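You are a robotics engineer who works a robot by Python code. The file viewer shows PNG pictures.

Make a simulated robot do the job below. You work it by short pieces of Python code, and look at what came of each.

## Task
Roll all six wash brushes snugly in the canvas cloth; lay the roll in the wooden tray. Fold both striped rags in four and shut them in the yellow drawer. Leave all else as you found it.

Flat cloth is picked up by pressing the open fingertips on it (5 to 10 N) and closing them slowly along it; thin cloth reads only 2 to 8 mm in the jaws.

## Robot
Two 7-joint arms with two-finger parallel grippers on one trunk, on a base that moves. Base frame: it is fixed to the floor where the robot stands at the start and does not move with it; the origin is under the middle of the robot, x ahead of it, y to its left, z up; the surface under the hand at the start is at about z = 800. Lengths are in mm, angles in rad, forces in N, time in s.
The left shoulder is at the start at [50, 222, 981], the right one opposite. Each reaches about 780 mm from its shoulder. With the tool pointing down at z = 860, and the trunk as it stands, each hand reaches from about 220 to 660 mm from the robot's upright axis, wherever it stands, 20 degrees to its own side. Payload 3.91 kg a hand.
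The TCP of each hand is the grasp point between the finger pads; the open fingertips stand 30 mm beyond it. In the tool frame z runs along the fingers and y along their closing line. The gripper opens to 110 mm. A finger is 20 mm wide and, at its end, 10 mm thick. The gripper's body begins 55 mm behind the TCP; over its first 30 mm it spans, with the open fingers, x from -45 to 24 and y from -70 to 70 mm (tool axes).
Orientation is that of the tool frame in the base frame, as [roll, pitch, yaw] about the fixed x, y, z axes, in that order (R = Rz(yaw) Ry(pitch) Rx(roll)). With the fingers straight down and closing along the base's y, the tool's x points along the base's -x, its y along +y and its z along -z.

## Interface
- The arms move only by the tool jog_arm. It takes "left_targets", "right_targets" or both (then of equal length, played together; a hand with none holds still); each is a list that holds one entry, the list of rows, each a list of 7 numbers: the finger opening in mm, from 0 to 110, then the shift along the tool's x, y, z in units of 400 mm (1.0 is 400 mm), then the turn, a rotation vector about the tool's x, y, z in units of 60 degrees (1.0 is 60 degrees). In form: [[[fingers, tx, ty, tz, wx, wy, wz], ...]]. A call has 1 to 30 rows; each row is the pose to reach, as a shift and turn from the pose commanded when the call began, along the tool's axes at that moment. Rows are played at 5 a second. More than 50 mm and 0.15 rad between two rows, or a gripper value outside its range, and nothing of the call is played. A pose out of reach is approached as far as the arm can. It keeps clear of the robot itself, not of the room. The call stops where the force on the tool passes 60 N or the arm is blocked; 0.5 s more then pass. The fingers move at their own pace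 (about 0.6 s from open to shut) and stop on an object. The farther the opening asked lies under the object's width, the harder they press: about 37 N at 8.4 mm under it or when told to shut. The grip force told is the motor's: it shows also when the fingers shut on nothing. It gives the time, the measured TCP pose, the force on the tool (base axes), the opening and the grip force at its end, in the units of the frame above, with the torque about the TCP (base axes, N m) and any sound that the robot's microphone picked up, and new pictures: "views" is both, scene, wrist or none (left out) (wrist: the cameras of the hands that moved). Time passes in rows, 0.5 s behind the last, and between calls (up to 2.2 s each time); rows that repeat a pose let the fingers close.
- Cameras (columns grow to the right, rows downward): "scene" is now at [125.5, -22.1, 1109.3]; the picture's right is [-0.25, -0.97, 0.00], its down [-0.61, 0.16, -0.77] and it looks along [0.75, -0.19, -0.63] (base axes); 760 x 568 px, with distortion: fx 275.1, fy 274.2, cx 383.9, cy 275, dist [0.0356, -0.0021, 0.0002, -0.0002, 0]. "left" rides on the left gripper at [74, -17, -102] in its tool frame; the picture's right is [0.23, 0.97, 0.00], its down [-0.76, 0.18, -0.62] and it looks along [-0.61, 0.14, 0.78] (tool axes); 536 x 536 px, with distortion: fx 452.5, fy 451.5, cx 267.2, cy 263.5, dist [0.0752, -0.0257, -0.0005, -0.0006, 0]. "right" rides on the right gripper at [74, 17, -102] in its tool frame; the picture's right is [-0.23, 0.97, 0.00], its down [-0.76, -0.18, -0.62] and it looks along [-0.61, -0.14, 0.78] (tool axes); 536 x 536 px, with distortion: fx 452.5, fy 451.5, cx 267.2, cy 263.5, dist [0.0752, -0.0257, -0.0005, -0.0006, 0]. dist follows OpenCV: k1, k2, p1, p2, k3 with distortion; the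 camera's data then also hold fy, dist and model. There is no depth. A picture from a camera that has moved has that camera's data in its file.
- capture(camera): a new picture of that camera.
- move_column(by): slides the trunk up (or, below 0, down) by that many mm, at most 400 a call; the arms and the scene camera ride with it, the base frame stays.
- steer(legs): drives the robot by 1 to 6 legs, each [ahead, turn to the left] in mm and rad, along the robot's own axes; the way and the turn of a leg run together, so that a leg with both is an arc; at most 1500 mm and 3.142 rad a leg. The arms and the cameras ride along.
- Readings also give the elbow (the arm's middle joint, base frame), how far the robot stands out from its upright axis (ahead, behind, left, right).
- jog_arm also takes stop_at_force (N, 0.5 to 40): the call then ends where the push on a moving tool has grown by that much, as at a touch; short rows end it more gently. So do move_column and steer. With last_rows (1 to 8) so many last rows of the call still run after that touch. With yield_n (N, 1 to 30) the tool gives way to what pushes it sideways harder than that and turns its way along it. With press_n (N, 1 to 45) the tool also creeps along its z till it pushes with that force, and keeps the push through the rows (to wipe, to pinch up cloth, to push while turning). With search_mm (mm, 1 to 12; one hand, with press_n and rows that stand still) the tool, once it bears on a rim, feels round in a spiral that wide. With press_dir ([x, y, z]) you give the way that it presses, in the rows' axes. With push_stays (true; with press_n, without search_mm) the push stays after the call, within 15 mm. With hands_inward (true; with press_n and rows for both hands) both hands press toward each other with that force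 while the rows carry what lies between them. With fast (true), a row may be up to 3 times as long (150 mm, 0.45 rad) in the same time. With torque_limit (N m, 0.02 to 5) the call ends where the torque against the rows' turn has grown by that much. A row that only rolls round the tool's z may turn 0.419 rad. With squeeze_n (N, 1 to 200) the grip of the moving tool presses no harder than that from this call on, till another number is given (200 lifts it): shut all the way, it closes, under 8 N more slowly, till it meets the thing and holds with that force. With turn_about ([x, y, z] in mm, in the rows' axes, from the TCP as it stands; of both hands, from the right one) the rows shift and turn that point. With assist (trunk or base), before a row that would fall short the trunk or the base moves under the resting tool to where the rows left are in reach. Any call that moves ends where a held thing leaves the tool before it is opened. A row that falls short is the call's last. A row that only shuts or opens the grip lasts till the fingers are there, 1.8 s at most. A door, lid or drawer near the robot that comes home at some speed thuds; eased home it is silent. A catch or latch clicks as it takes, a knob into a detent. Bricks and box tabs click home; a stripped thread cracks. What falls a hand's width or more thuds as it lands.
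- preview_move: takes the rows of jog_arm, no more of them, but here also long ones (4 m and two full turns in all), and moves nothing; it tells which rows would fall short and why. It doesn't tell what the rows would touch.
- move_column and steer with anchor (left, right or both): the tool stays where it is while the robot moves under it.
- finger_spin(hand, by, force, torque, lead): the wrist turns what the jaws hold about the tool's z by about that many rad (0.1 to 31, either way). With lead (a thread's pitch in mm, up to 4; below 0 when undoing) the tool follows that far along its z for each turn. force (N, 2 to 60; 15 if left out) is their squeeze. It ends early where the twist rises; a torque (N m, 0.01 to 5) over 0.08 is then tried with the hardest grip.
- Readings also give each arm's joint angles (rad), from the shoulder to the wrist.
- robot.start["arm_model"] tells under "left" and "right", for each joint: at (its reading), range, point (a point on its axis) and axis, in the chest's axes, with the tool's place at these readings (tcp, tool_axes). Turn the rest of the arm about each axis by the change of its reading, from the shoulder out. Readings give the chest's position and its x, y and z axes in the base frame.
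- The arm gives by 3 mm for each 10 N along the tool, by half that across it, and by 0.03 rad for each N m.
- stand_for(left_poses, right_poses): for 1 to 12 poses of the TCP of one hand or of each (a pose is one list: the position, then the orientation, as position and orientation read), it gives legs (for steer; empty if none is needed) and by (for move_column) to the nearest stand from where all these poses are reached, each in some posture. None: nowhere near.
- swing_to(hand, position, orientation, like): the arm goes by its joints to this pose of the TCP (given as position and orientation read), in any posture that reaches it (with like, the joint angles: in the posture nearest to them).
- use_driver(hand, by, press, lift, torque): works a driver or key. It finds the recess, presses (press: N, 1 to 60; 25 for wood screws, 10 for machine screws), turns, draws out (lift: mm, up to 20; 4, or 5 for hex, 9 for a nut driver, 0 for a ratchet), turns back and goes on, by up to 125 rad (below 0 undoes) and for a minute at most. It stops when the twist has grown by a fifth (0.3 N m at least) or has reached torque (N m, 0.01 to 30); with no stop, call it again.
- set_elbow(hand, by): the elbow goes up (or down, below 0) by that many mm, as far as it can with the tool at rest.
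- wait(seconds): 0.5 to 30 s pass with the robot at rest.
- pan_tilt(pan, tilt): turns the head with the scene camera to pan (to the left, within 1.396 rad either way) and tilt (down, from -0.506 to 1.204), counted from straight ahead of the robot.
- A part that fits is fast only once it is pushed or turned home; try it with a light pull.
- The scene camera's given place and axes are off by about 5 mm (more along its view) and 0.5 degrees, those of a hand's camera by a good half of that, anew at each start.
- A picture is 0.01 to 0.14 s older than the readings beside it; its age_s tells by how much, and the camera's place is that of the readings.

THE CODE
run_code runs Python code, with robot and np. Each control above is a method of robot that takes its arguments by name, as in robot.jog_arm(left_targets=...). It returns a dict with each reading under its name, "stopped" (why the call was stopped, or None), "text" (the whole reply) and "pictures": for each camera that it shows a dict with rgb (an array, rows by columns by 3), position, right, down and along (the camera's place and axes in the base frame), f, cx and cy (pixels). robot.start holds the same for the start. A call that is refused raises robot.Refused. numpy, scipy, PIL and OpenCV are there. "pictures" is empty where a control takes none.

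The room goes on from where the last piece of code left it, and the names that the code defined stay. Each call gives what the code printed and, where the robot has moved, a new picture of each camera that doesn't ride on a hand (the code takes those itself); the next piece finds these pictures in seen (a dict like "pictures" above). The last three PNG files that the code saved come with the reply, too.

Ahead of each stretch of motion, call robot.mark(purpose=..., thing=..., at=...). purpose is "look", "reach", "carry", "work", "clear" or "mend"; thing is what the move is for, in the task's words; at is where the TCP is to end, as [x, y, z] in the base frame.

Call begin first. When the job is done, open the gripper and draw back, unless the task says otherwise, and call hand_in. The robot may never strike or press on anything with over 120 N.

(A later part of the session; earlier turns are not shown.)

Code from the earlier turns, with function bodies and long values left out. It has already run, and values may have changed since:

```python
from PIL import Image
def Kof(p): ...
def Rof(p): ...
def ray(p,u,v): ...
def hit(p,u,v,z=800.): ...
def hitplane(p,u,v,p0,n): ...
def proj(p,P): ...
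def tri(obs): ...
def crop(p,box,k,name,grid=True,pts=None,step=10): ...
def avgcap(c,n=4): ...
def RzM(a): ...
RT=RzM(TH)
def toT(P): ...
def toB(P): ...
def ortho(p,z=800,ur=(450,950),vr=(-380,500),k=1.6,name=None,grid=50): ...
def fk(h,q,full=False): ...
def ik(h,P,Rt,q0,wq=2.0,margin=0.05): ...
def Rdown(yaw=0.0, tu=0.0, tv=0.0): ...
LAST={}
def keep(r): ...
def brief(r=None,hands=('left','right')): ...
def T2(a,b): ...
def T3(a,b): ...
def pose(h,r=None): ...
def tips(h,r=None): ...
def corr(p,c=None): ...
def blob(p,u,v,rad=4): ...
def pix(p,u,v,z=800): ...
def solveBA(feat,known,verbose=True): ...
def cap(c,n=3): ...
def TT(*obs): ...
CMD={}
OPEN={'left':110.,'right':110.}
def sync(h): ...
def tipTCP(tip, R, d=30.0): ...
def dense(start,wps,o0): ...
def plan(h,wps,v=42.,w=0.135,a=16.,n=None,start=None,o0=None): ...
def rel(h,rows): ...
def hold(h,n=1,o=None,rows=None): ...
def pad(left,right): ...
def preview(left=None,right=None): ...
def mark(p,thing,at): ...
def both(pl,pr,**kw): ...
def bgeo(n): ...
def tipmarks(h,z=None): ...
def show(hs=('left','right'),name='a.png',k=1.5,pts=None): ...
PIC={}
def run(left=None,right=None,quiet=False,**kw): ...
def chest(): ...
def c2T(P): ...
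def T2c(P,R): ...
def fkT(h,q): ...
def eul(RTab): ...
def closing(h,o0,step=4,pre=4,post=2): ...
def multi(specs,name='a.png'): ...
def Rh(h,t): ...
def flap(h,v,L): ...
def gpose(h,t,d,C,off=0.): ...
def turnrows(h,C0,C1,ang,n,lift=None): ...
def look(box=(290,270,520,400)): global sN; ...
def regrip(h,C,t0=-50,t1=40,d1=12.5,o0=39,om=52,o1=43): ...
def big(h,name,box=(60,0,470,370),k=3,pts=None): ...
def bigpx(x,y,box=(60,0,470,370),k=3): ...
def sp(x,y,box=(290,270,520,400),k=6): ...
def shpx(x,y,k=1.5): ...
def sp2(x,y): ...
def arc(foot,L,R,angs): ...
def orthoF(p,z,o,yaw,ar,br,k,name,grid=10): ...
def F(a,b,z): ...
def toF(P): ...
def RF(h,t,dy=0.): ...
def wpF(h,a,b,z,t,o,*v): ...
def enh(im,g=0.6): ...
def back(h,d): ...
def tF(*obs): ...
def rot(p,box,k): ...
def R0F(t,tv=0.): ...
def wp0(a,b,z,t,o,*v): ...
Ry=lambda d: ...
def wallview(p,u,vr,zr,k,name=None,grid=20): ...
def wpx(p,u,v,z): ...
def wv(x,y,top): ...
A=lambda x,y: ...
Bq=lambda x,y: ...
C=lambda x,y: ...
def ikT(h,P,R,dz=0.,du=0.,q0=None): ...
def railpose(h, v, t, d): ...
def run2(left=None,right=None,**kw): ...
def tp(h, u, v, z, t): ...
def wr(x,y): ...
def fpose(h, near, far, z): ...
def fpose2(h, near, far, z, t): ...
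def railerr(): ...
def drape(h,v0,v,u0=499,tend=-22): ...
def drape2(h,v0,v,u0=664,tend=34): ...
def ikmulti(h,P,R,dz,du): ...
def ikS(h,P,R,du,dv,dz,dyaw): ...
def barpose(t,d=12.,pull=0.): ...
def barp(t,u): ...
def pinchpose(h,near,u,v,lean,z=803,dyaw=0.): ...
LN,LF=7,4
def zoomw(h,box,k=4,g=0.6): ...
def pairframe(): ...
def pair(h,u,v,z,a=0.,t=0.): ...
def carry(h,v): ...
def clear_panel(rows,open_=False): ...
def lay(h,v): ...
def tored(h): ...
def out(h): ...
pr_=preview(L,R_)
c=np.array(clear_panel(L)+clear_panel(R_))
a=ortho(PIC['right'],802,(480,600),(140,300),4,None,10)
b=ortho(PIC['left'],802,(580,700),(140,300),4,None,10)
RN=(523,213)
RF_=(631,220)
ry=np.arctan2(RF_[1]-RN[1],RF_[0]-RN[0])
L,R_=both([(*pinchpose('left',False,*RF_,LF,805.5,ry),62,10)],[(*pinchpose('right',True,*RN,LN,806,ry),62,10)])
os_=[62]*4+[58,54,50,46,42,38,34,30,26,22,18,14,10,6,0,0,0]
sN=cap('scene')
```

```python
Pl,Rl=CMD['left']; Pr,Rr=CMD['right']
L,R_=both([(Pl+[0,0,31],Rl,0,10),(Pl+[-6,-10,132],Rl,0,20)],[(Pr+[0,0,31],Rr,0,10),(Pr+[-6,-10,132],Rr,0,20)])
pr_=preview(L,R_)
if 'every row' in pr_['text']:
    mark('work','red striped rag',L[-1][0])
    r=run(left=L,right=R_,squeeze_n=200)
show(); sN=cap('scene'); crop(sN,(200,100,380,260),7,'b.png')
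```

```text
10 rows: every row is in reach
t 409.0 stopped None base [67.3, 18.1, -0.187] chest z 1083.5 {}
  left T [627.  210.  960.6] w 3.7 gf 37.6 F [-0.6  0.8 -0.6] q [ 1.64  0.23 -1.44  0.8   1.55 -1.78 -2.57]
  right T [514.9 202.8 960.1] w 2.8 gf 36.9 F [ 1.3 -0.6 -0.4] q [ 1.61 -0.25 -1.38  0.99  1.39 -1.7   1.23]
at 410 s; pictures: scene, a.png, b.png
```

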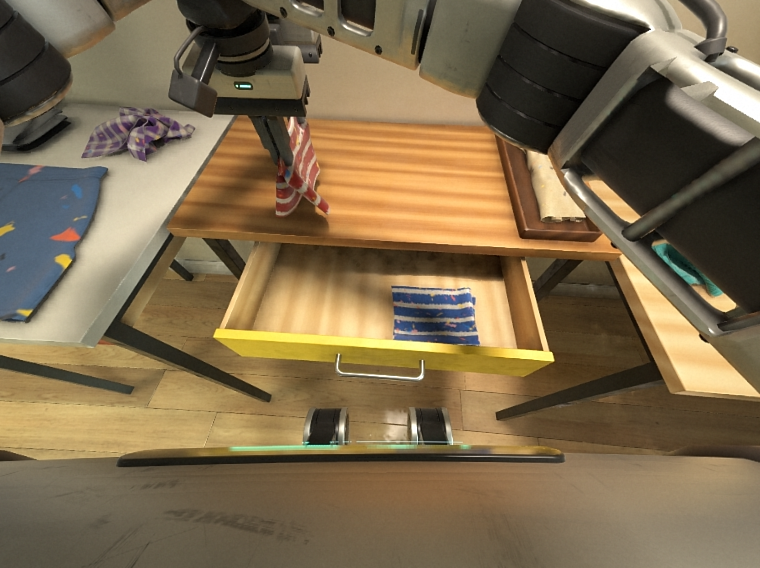

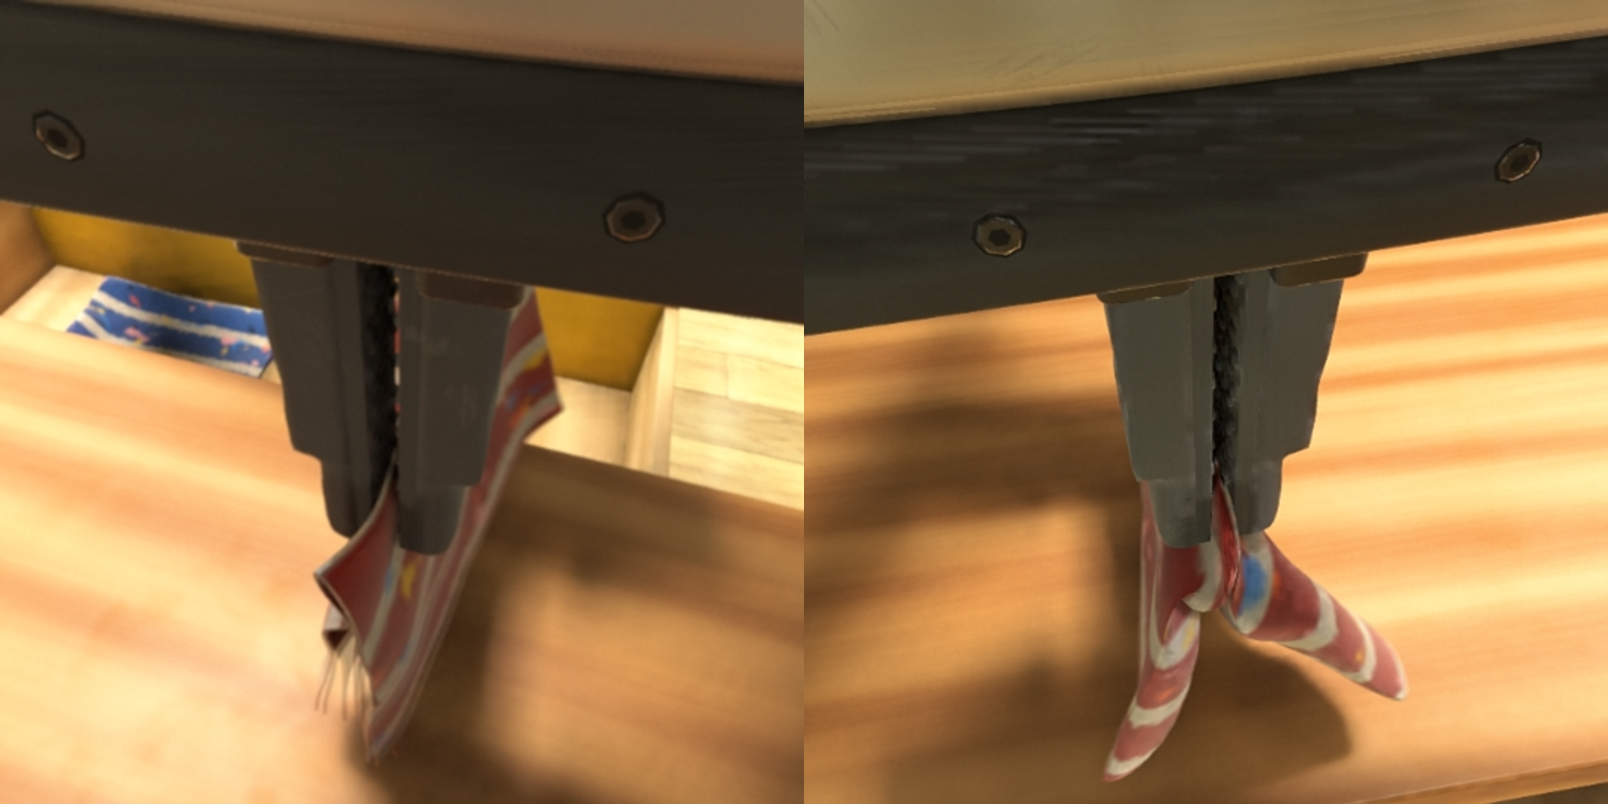

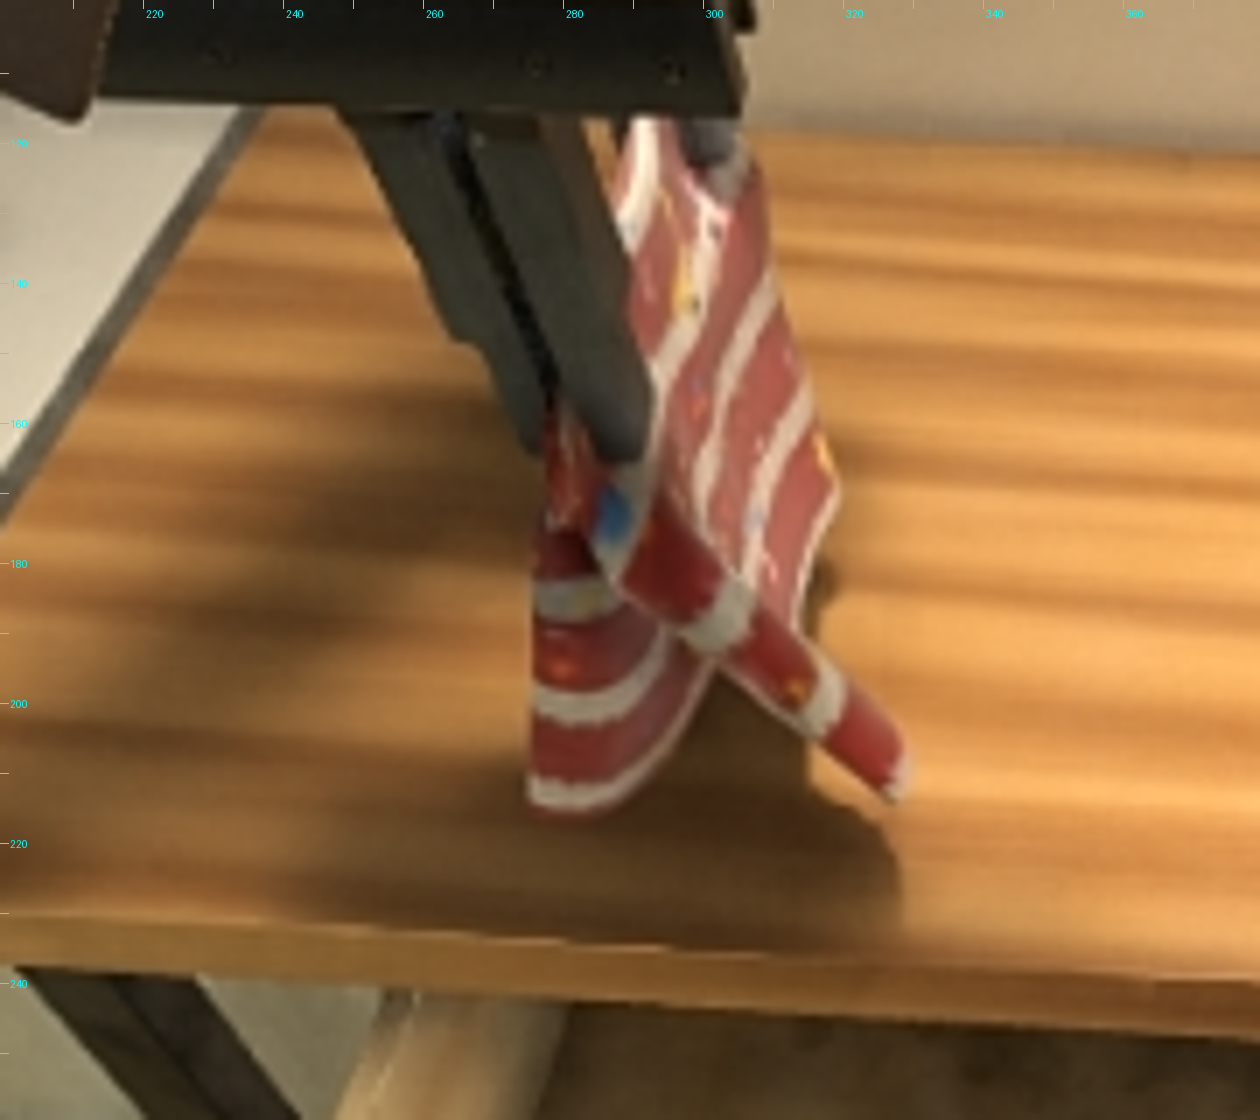

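```python
sync('left'); sync('right')
print('corner R',TT((sN,328,213),(PIC['right'],*shpx(1402-804,696))),'corner L',TT((sN,276,215),(PIC['right'],*shpx(1108-804,779))),'hem',TT((sN,319.5,170),(PIC['left'],*shpx(320,712))))
M0,a0,PF=pairframe(); print(M0,a0,{h:PF[h][0].round(1) for h in PF})
def carry(h,v):
    w=[(M0[0]+(408-M0[0])*f,M0[1]+(v-M0[1])*f,M0[2]+12*np.sin(np.pi*min(f*1.3,1)*0.8),a0*(1-f),0) for f in (0.2,0.4,0.6,0.8)]
    return [(*pair(h,*x),0,34) for x in w]+[(*pair(h,406,v,912,0,0),0,28),(*pair(h,406,v,835,0,2),0,24),(*pair(h,428,v,806,0,8),0,16),(*pair(h,458,v,797,0,15),0,14)]
L,R_=both(carry('left',155),carry('right',155))
pr_=preview(L,R_); c=np.array(clear_panel(L)+clear_panel(R_)); print(c.min(0))
if 'every row' in pr_['text'] and c.min()>=6:
    mark('carry','red striped rag',L[-1][0])
    r=run(left=L,right=R_)
show(); sN=cap('scene'); crop(sN,(210,200,420,380),6,'b.png')
```

```text
corner R (array([502.4, 150.8, 846. ]), array([0.3, 0.3])) corner L (array([496.1, 239. , 841. ]), array([0.4, 0.4])) hem (array([638.6, 192.5, 827.4]), array([2.5, 2.5]))
[571.77441671 206.47325916 930.50209994] -1.5089459454022942 {'left': array([-0.1, 55.4, 30.1]), 'right': array([  0.1, -57. ,  29.6])}
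25 rows: every row is in reach
[ 97  16 112]
t 416.8 stopped None base [67.3, 18.1, -0.187] chest z 1081.0 {}
  left T [450.2 211.1 825.7] w 3.7 gf 37.0 F [ 1.  -1.7  0.9] q [ 1.36  0.85 -1.6   2.13  1.13 -1.33 -0.33]
  right T [449.5  98.  825.8] w 2.8 gf 36.8 F [-1.3  1.5  0.8] q [ 1.33  0.24 -1.57  1.85  1.06 -1.48  0.1 ]
at 418 s; pictures: scene, a.png, b.png
```

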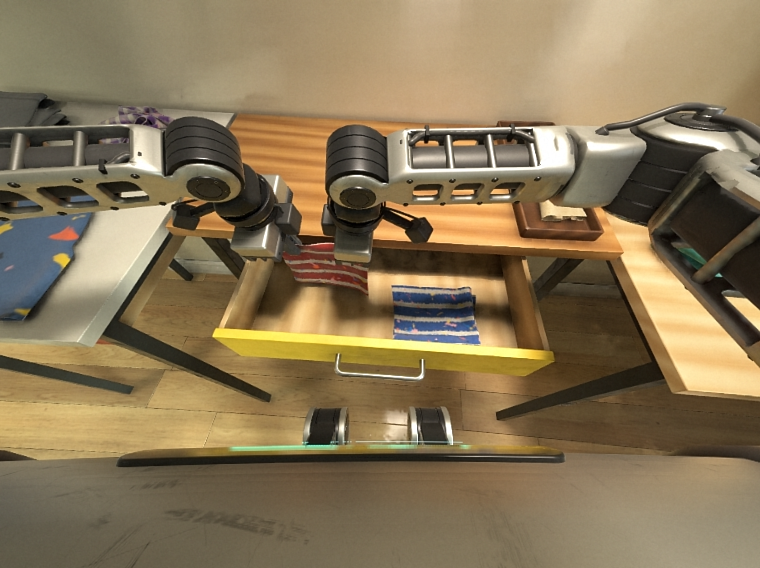

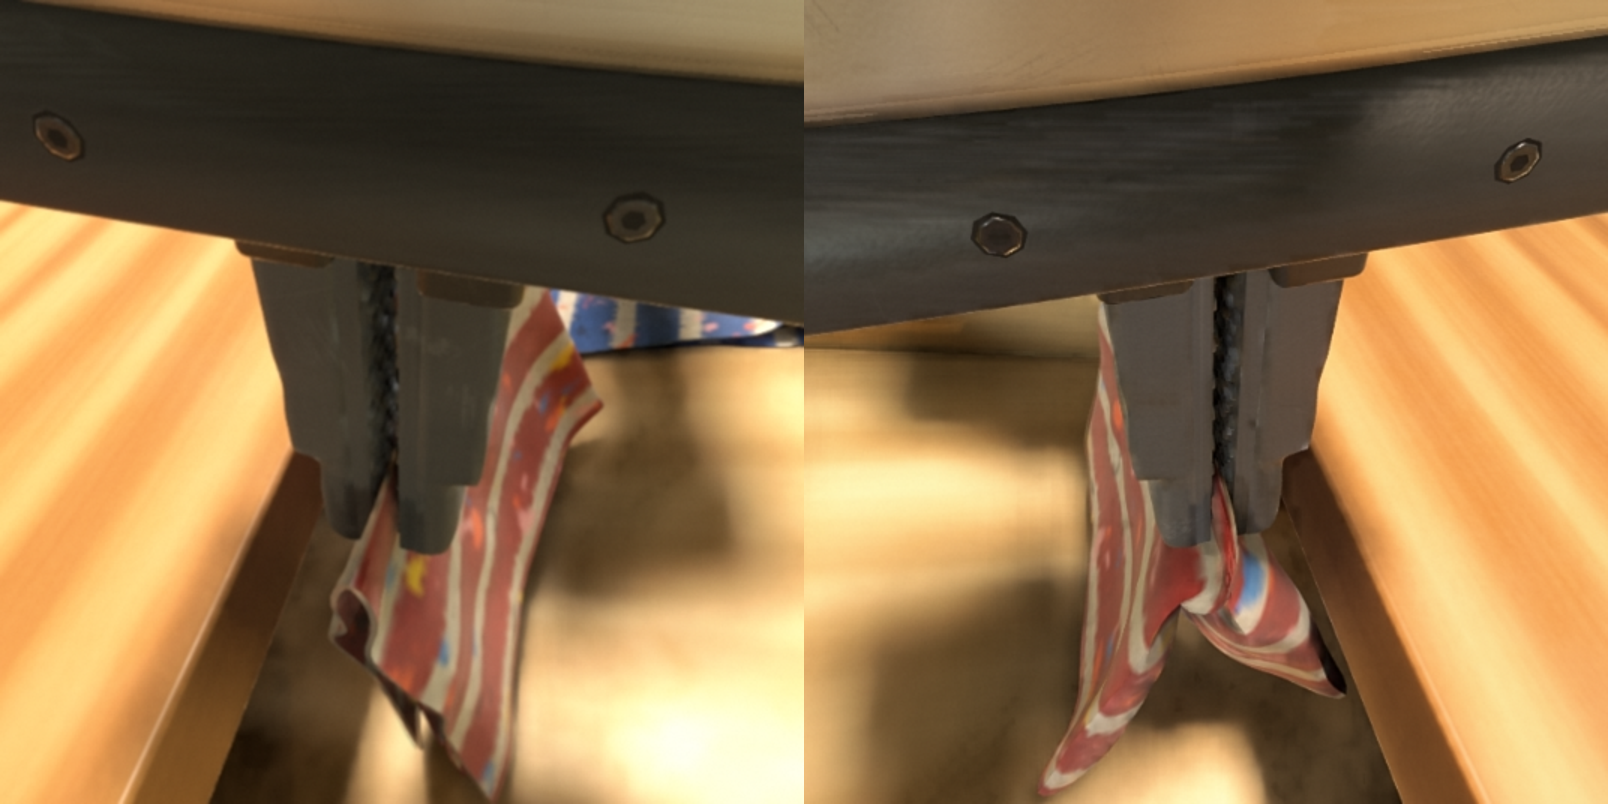

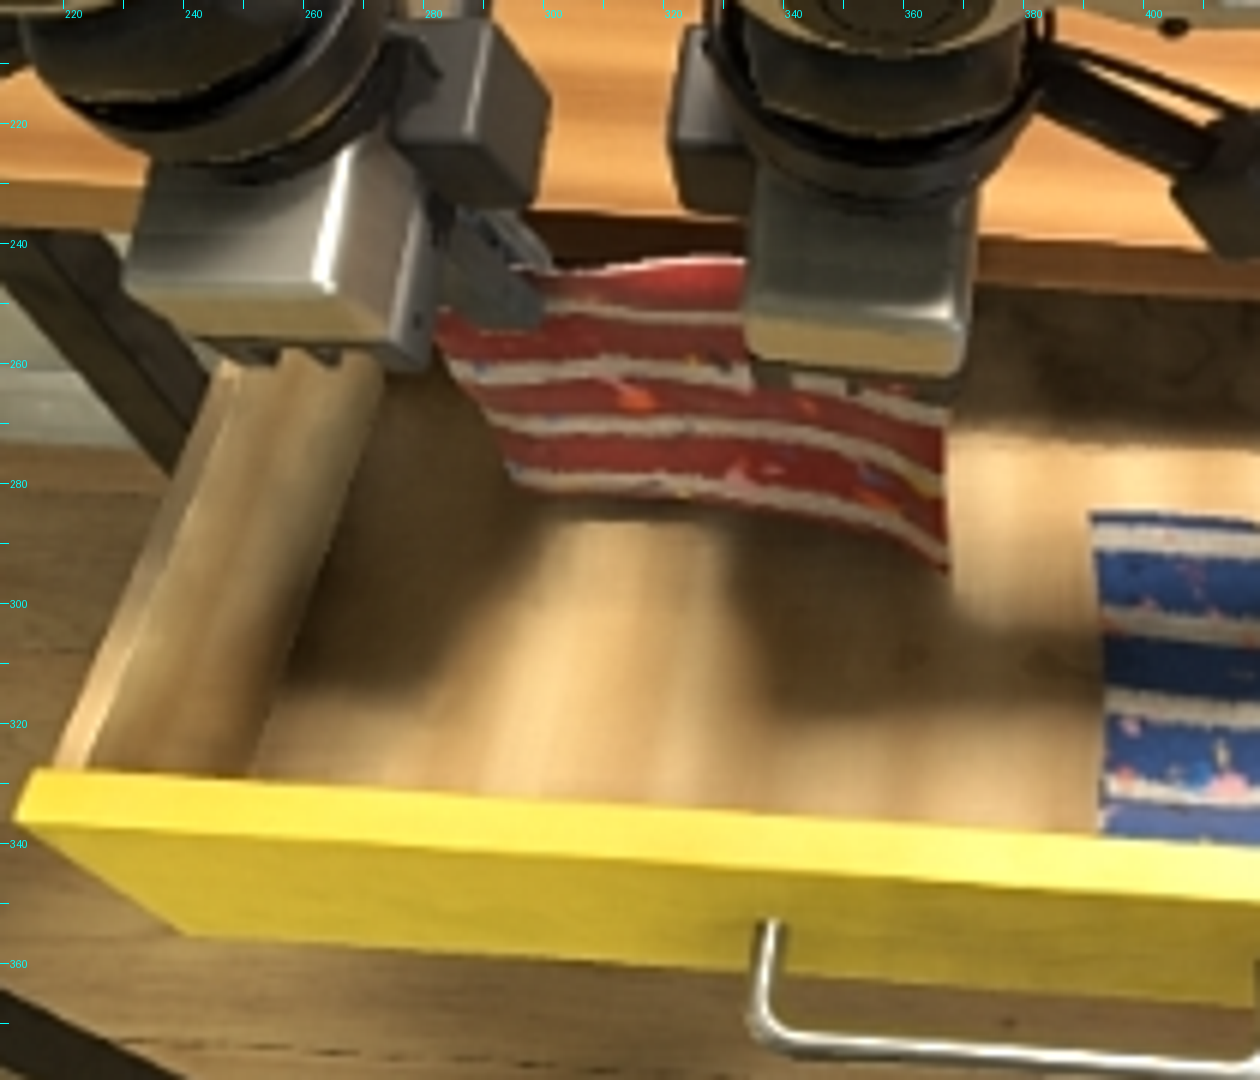

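```python
print('near tube corner',TT((sN,367.5,295),(PIC['right'],*shpx(1042-804,797))))
def lay(h,v):
    W=[(465,795,27,11),(463,785,33,9),(438,770,30,12),(407,741,20,14),(385,717,9,12),(372,707,5,9),(364,705,3,6)]
    return [(*pair(h,u,v,z,0,t),0,s) for u,z,t,s in W]
L,R_=both(lay('left',155),lay('right',155),v=24,w=0.135)
pr_=preview(L,R_); c=np.array(clear_panel(L)+clear_panel(R_)); print(c.min(0))
if 'every row' in pr_['text'] and c.min()>=6:
    mark('work','red striped rag',L[-1][0])
    r=run(left=L,right=R_)
show()
```

```text
near tube corner (array([426.5,  81.9, 698.6]), array([0.5, 0.5]))
17 rows: every row is in reach
[ 8  9 23]
t 421.5 stopped None base [67.3, 18.1, -0.187] chest z 1081.1 {}
  left T [363.4 210.7 734.3] w 3.7 gf 37.3 F [2.4 0.1 0.6] q [ 1.19  0.86 -1.77  2.18  1.04 -1.25 -0.24]
  right T [360.6  98.2 735. ] w 2.8 gf 36.9 F [-0.9  0.4  1. ] q [ 1.12  0.22 -1.69  1.88  1.02 -1.4   0.21]
at 422 s; pictures: scene, a.png
```

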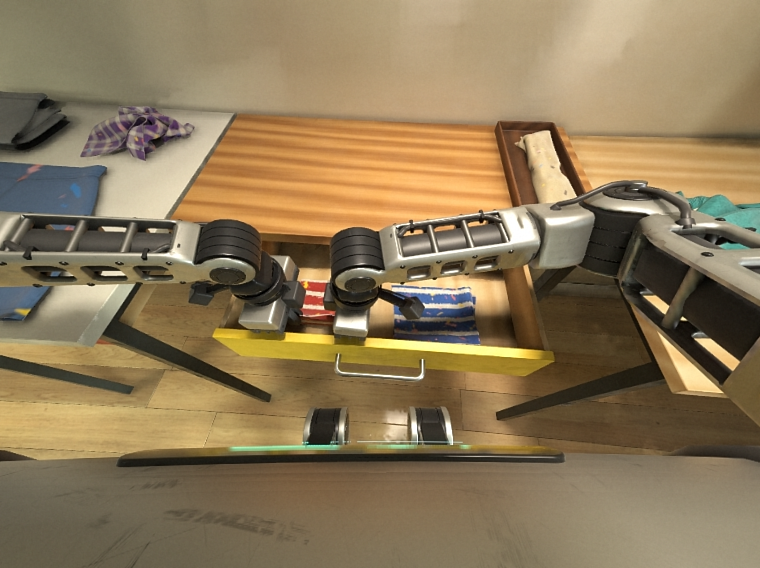

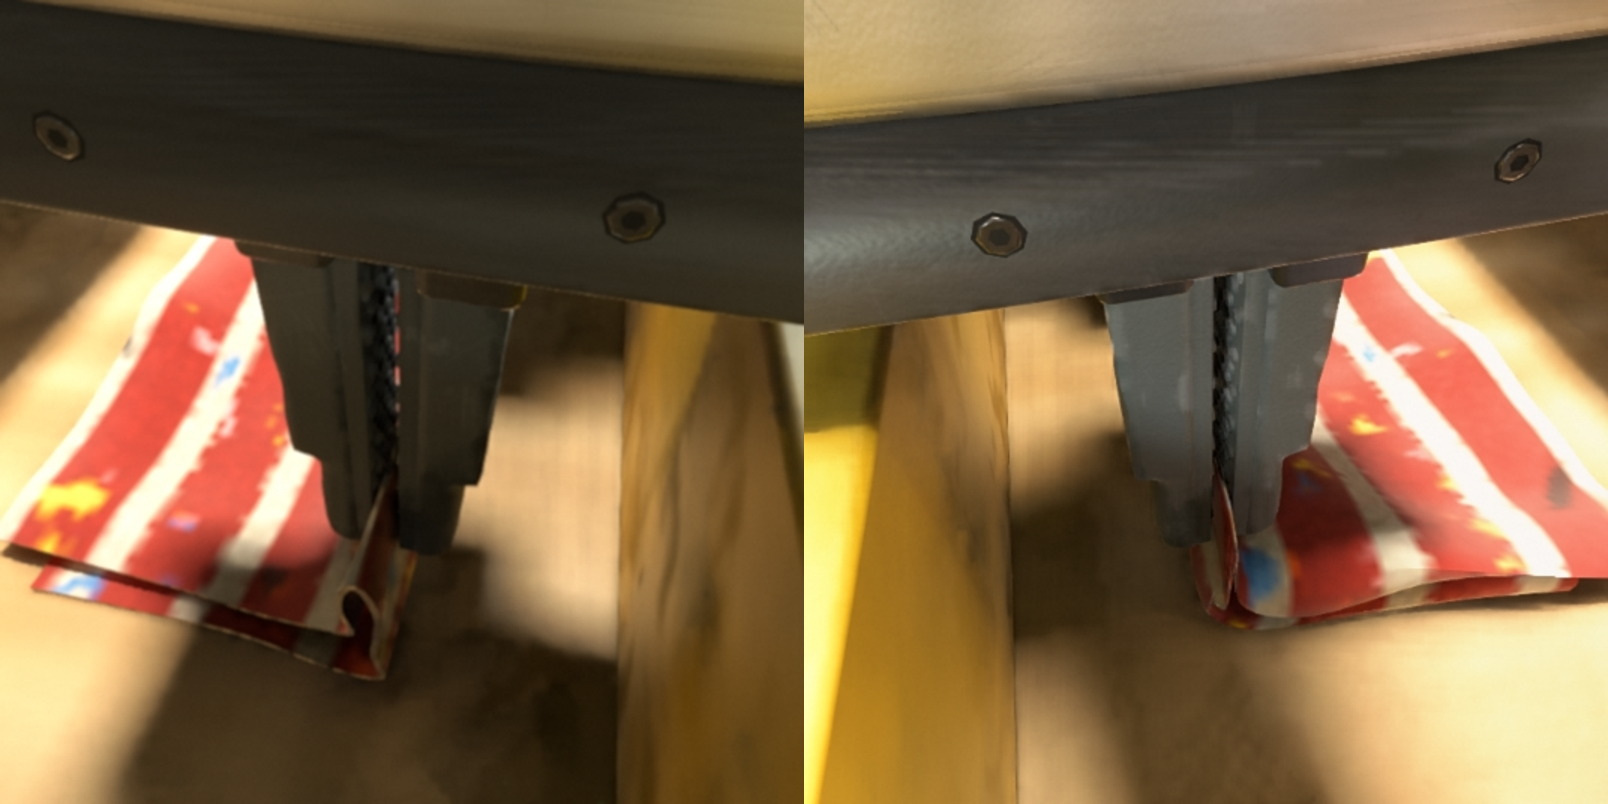

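```python
def out(h,v):
    return [(*pair(h,352,v,705,0,-5),18,9),(*pair(h,342,v,708,0,-13),18,9),(*pair(h,347,v,735,0,-11),18,16),(*pair(h,358,v,792,0,-3),20,30)]
OPEN['left']=OPEN['right']=18
L,R_=both(out('left',155),out('right',155)); OPEN['left']=OPEN['right']=0
L=hold('left',1,18)+L; R_=hold('right',1,18)+R_
pr_=preview(L,R_); c=np.array(clear_panel(L)+clear_panel(R_)); print(c.min(0))
if 'every row' in pr_['text'] and c.min()>=5:
    mark('clear','red striped rag',L[-1][0])
    r=run(left=L,right=R_)
show(pts=np.array([[269.5,v,720] for v in (0,25,45,65,90,105)]))
```

```text
16 rows: every row is in reach
[ 7 49 20]
t 425.3 stopped None base [67.3, 18.1, -0.187] chest z 1081.7 {}
  left T [359.9 211.7 820.9] w 20.5 gf 0.1 F [ 0.3  0.5 -0.9] q [ 1.36  0.9  -1.61  2.25  1.4  -1.44 -0.28]
  right T [358.5  98.9 822.5] w 20.8 gf 0.1 F [-1.9 -1.8  0.8] q [ 1.26  0.23 -1.53  1.95  1.31 -1.52  0.21]
at 425 s; pictures: scene, a.png
```

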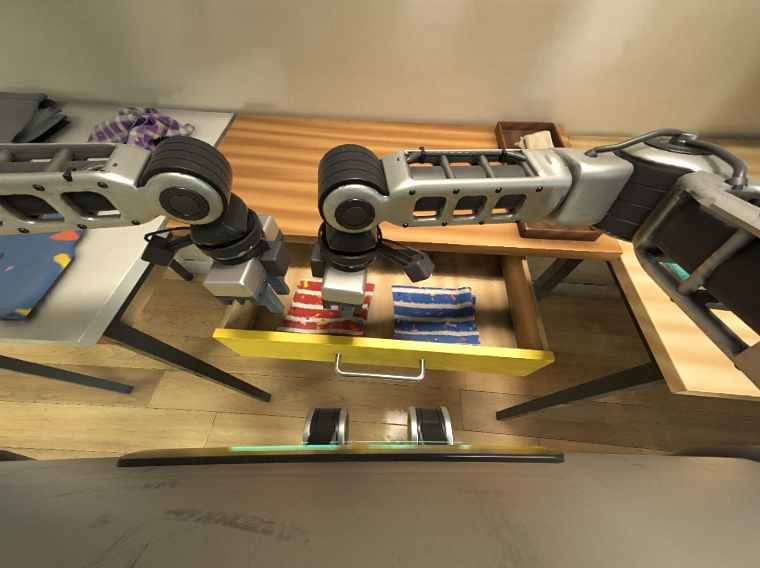

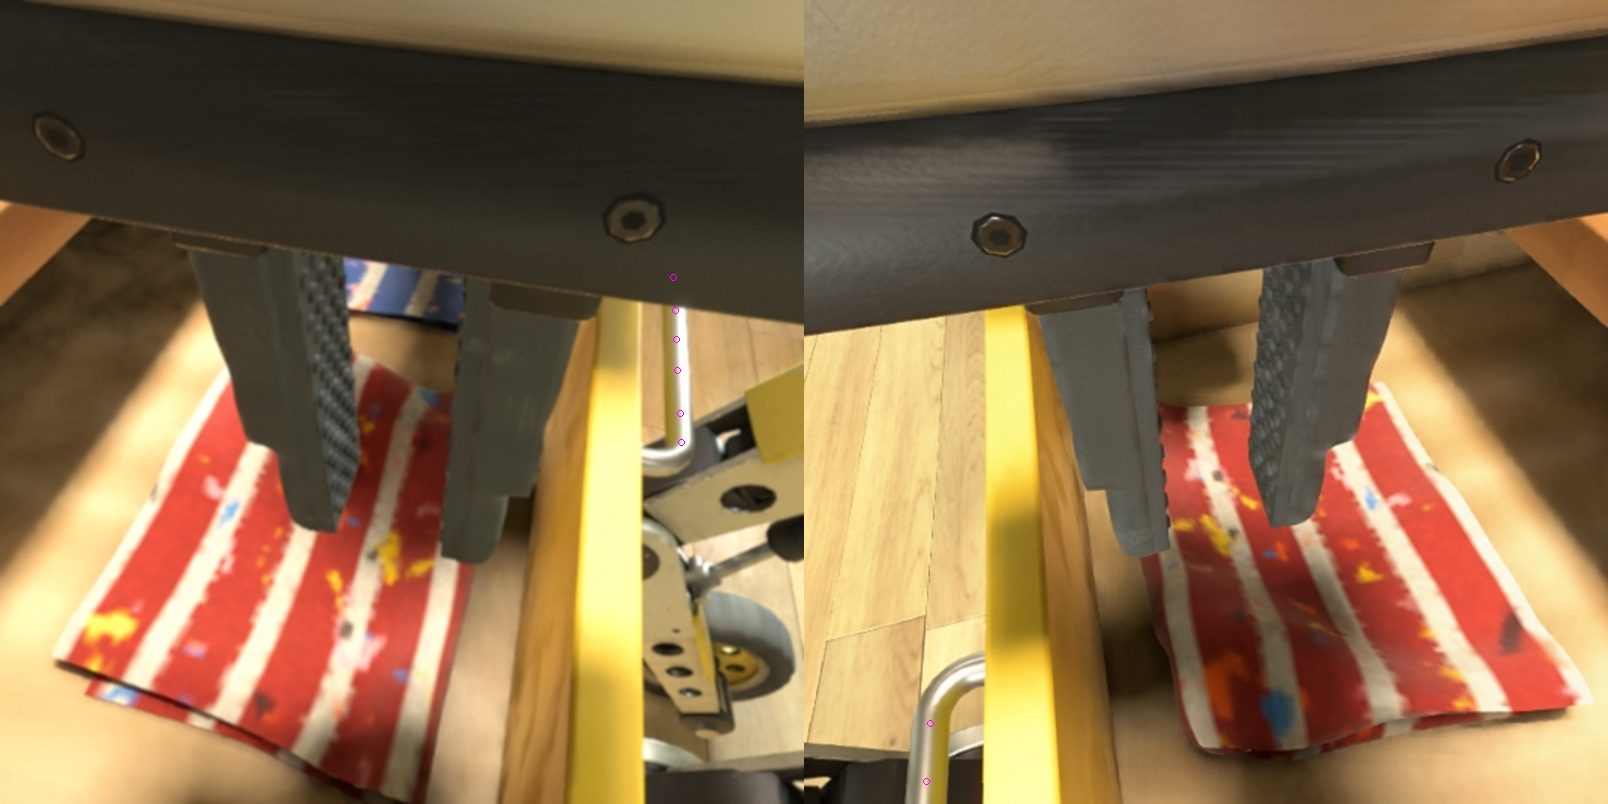

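```python
sync('left'); sync('right')
b0=np.array([269.5,45,720.])
pr=[(*tp('right',315,72,802,2),20,25),(*tp('right',272,48,796,6),20,22),(*tp('right',263,45,765,10),20,18),(*tp('right',266,45,738,11),20,14),(*barp(11,269.5),20,9)]
pl=[(*tp('left',380,250,850,0),40,25),(*tp('left',410,300,890,0),60,25)]
L,R_=both(pl,pr)
pr_=preview(L,R_); c=np.array(clear_panel(R_)); print(c[:,0])
if 'every row' in pr_['text'] and c[:,0].min()>=3:
    mark('reach','yellow drawer',R_[-1][0])
    r=run(left=L,right=R_)
show(pts=np.array([[269.5,v,720] for v in (0,25,45,65,90,105)])); sN=cap('scene'); ortho(sN,690,(300,490),(-200,300),3,'b.png',20)
```

```text
13 rows: every row is in reach
[25 26 28 28 25 17 14 13  9  8  6  4  3]
t 428.4 stopped None base [67.3, 18.1, -0.187] chest z 1082.0 {}
  left T [409.2 299.4 920.5] w 59.5 gf 0.1 F [ 1.9 -0.1  0.3] q [ 1.58  1.08 -1.48  2.12  1.62 -1.65 -0.6 ]
  right T [266.2  44.8 736.9] w 20.8 gf 0.1 F [ 0.  -0.1 -0.2] q [ 1.17  0.15 -1.96  2.22  0.84 -1.6   0.69]
at 428 s; pictures: scene, a.png, b.png
```

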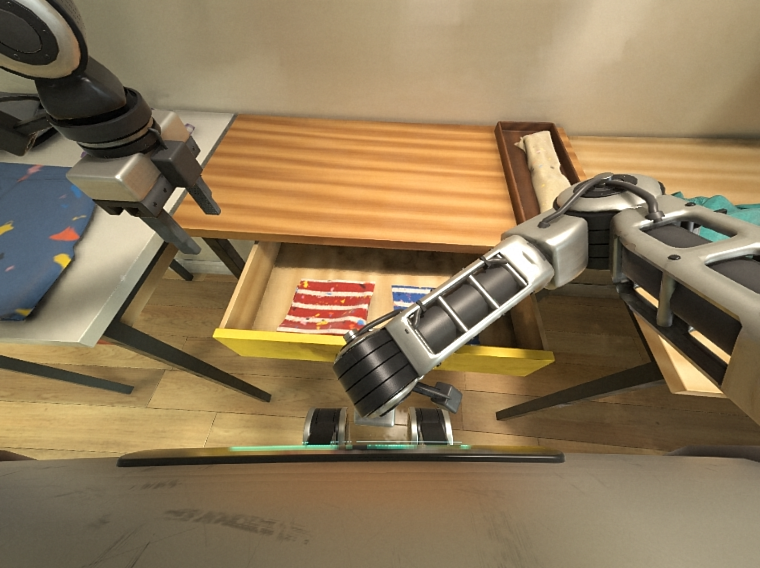

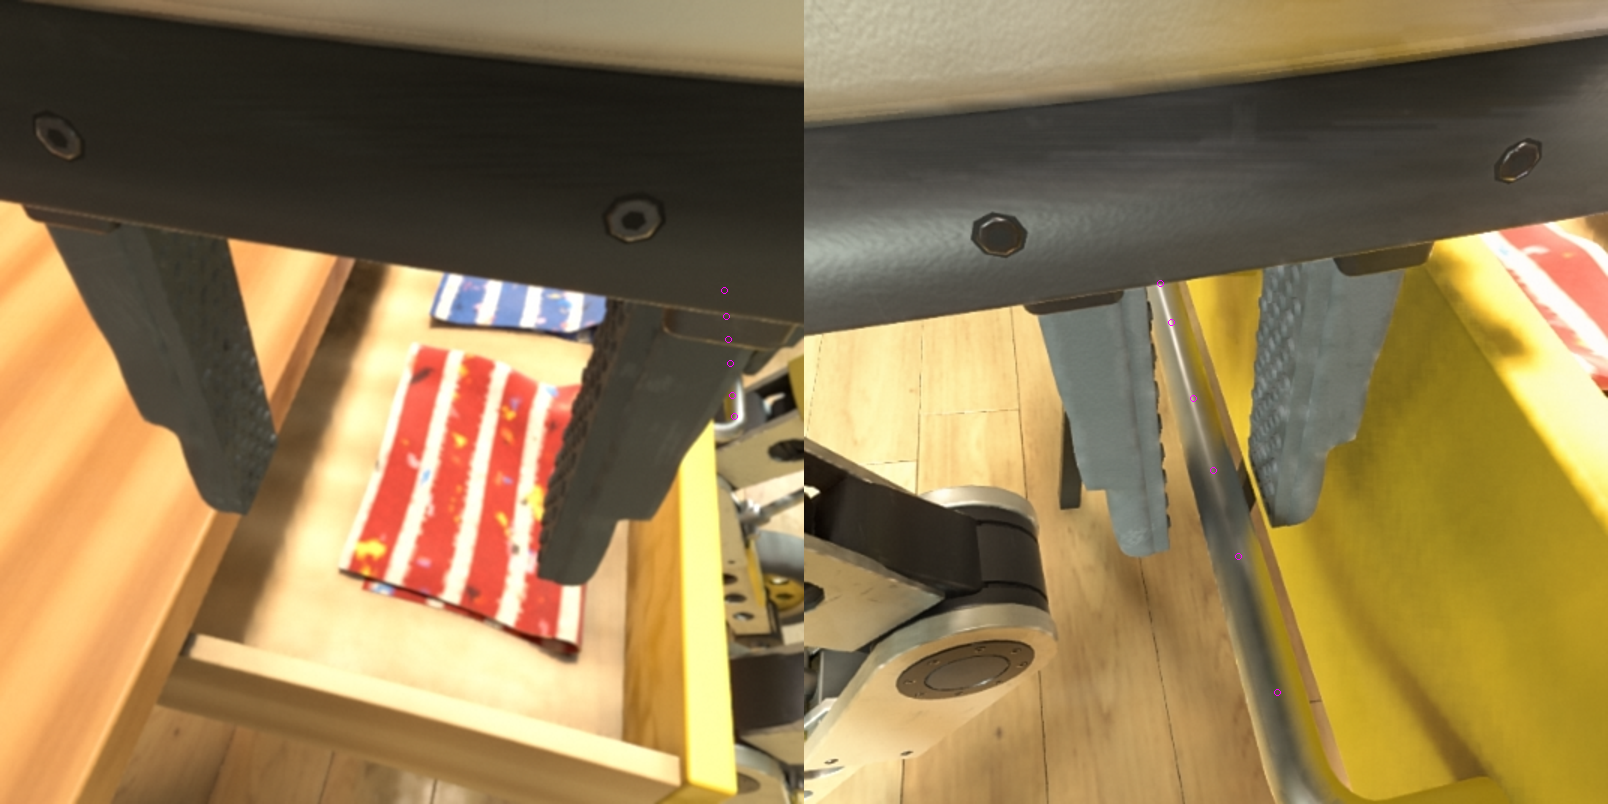

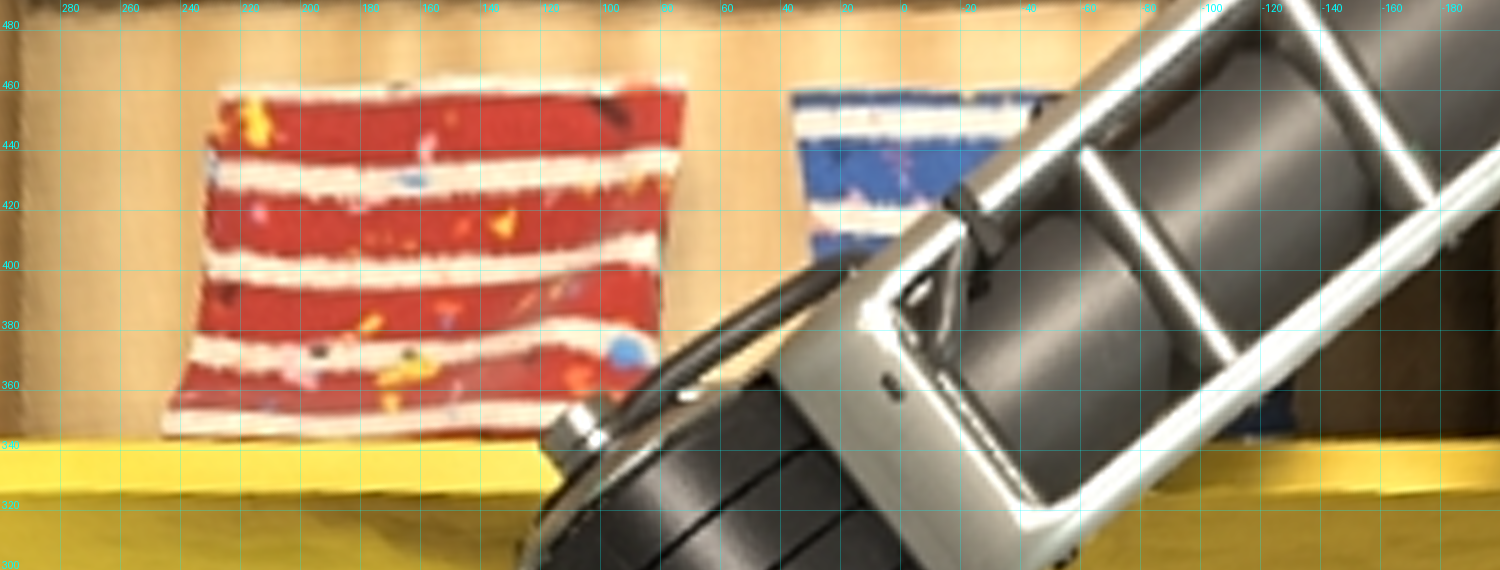

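```python
mark('work','yellow drawer',barp(58,492)[0])
r=run(right=hold('right',1,0))
if 7<LAST['right_width']<12:
    rows=plan('right',[(*barp(14,292),0),(*barp(26,332),0),(*barp(43,390),0),(*barp(56,440),0),(*barp(58,465),0)],v=14,w=0.09)
    pr_=preview(right=rows)
    if 'every row' in pr_['text']:
        r=run(right=rows)
        if not r['stopped']:
            CMD['right']=rows[-1][:2]
            P,R=pose('right'); print('bar',(toT(P)+(RT.T@R)[:,2]*17.5).round(1))
show()
```

```text
t 428.9 stopped None base [67.3, 18.1, -0.187] chest z 1082.0 {}
  right T [267.1  44.8 737. ] w 9.6 gf 37.2 F [2.4 0.  0.7] q [ 1.18  0.15 -1.96  2.22  0.84 -1.6   0.68]
14 rows: every row is in reach
  resync right 9.3 0.027
t 432.1 stopped None base [67.3, 18.1, -0.187] chest z 1082.2 {}
  right T [441.   45.3 727.5] w 9.6 gf 37.2 F [-16.4  -0.6  -0.1] q [ 1.29  0.06 -2.27  1.9   0.23 -1.7   0.77]
bar [455.6  45.5 717.9]
at 432 s; pictures: scene, a.png
```

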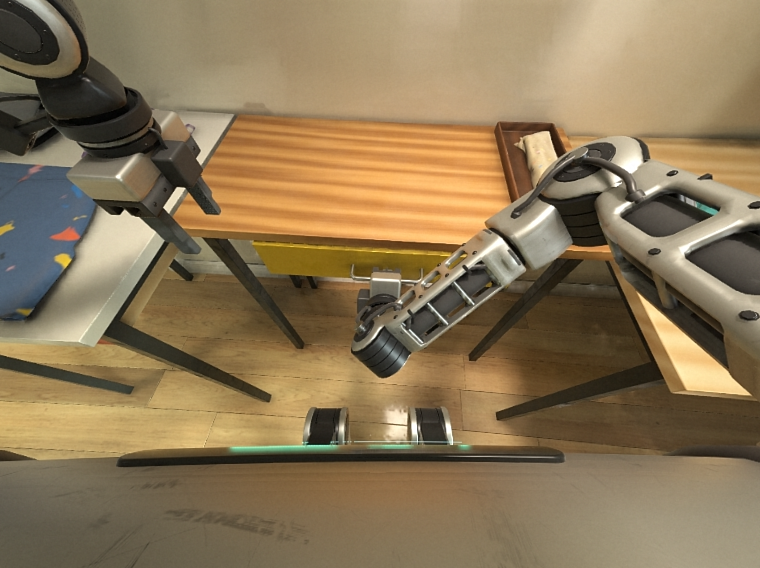

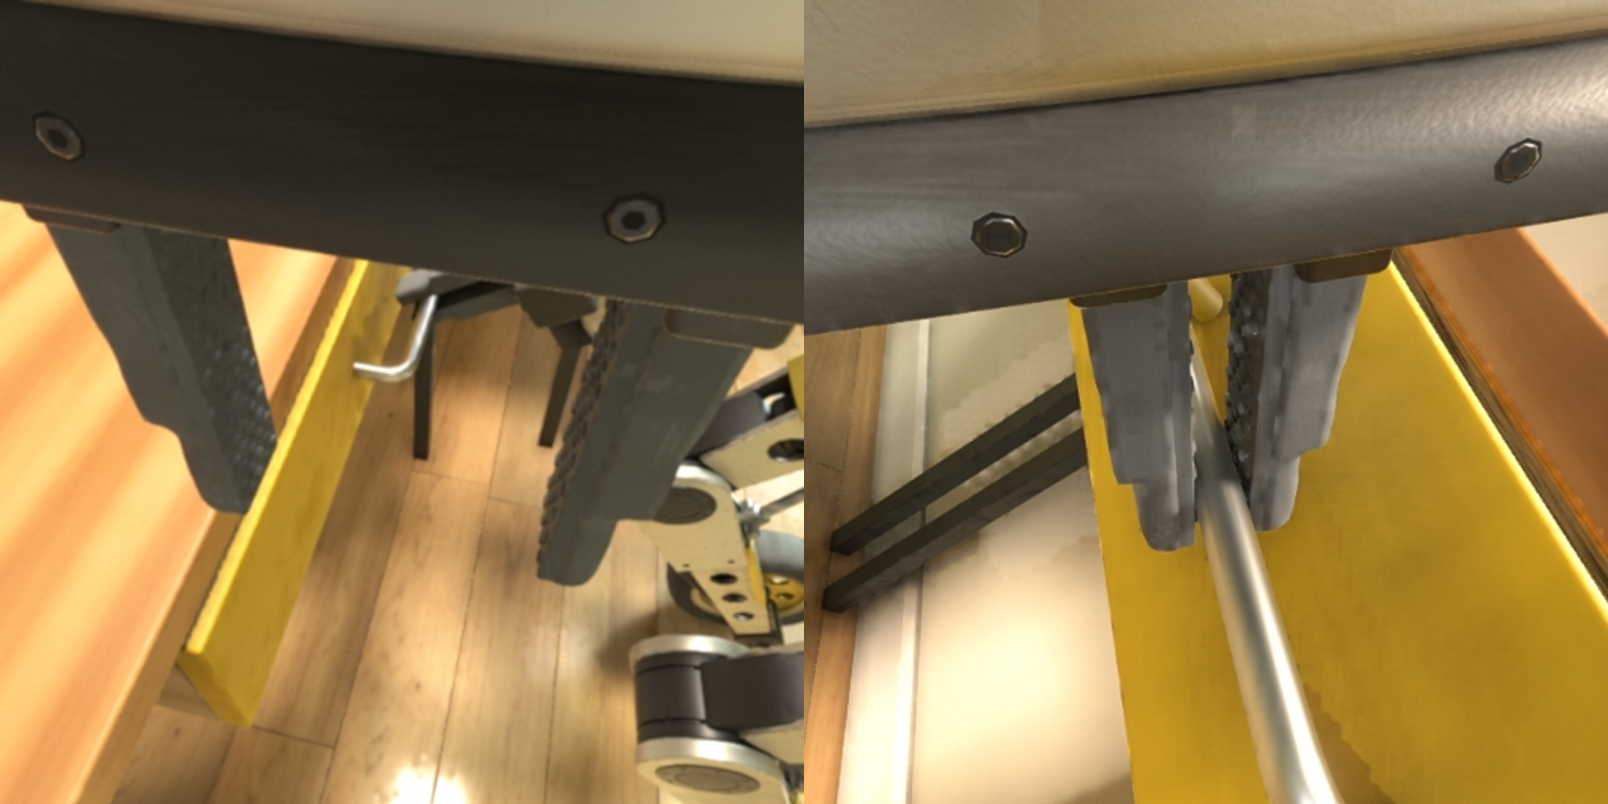

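```python
rows=plan('right',[(*barp(58,495),0,5),(*barp(58,511),0,3)])
r=run(right=rows,stop_at_force=14)
P,R=pose('right'); print('bar',(toT(P)+(RT.T@R)[:,2]*17.5).round(1)); print(r['text'][:200])
show()
```

```text
resync right 15.9 0.029
  >> ['heard: thud', "stopped in row 12 (right hand): the force on the tool changed by as much as was asked; the commanded pose now lies on the row's line, as far along as the tool got"]
t 435.4 stopped stopped in row 12 (right hand): the force on the tool changed by as much as was asked; the commanded pose now lies on the row's line, as far along as the tool got base [67.6, 18.0, -0.187] chest z 1081.5 {'heard': 'thud'}
  right T [480.4  45.5 727.4] w 9.6 gf 37.1 F [-3.6 -0.6  3.8] q [ 1.3   0.12 -2.21  1.82  0.21 -1.58  0.68]
bar [495.   45.6 717.7]
time: 435.4
left_position: [472.9, 183.6, 921.0]
left_orientation: [3.136, -0.002, 1.314]
left_ft_force: [2.8, -0.1, -0.3]
left_wrist_torque: [-0.04, 0.26, -0.1]
left_width: 59.5
left_finger_force: 0.
at 435 s; pictures: scene, a.png
```

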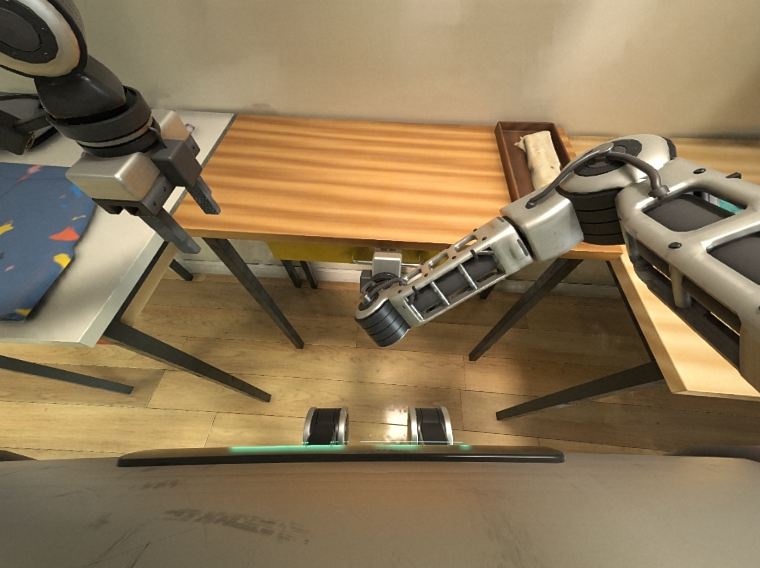

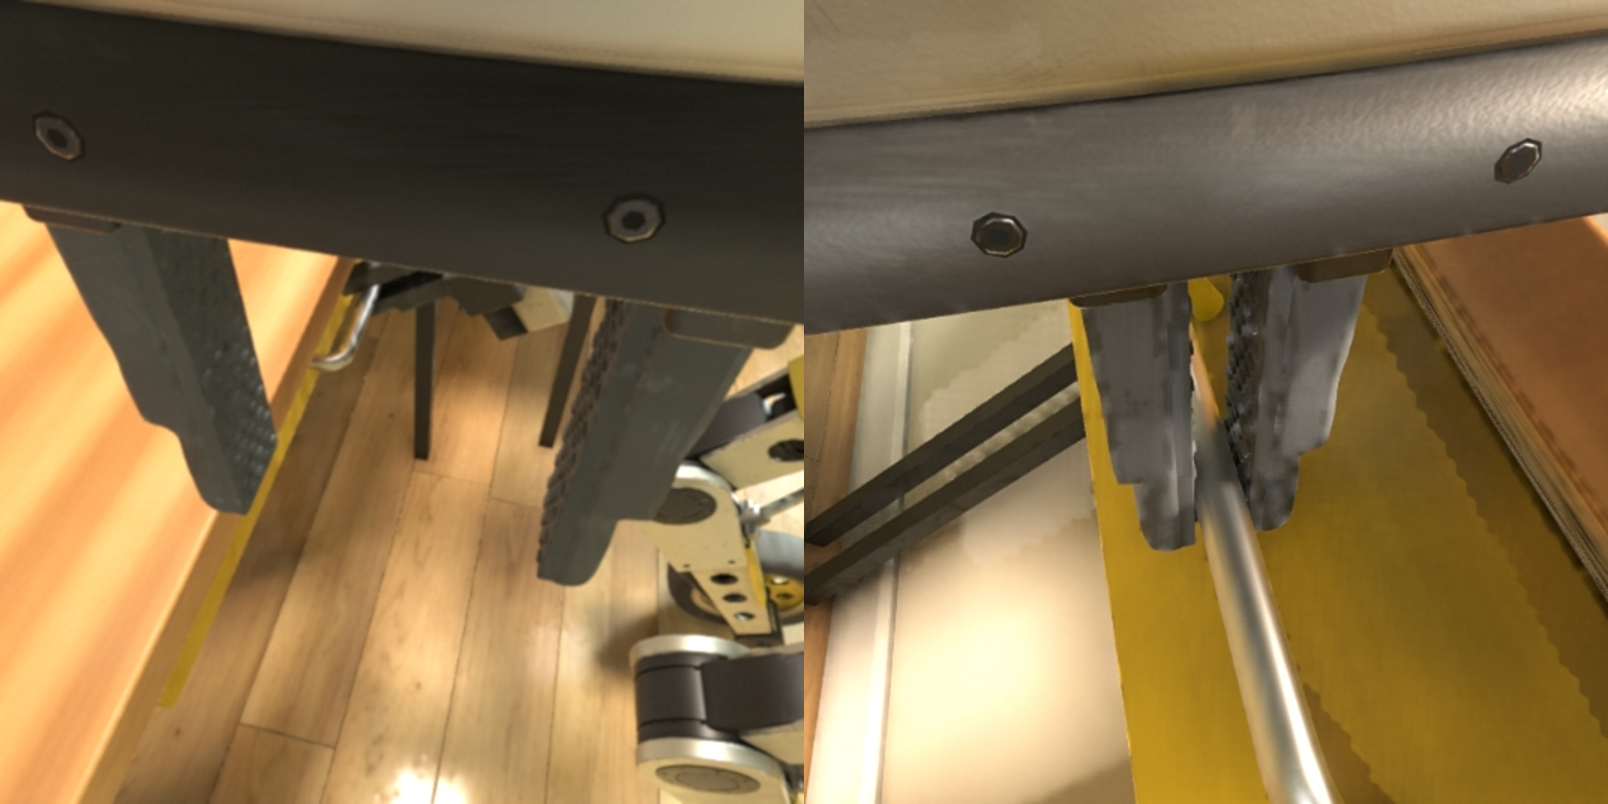

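```python
Pr,Rr=CMD['right']
OPEN['right']=22
rows=plan('right',[(Pr-Rr[:,2]*28,Rr,22,14),(Pr+[-62,-12,42],Rh('right',48),34,28),(*tp('right',420,-90,830,20),60),(*tp('right',410,-190,890,0),60)])
OPEN['right']=0
rows=hold('right',1,22)+rows
pr_=preview(right=rows); print([c[1] for c in clear_panel(rows)])
if 'every row' in pr_['text']:
    mark('clear','yellow drawer',rows[-1][0])
    r=run(right=rows)
sN=cap('scene'); crop(sN,(230,100,630,300),4,'b.png'); show(pts=np.array([[492,v,719.5] for v in (0,25,45,65,90,105)]+[[522,v,668] for v in range(-200,320,50)]))
```

```text
14 rows: every row is in reach
[11, 10, 12, 15, 23, 18, 21, 31, 44, 59, 74, 85, 92, 95]
t 439.9 stopped None base [67.3, 18.1, -0.187] chest z 1081.6 {}
  right T [ 412.2 -189.7  918.5] w 59.8 gf 0.1 F [-1.1 -1.1  0.5] q [ 1.84  1.19 -1.76  2.25  1.68 -1.55 -0.45]
at 440 s; pictures: scene, b.png, a.png
```

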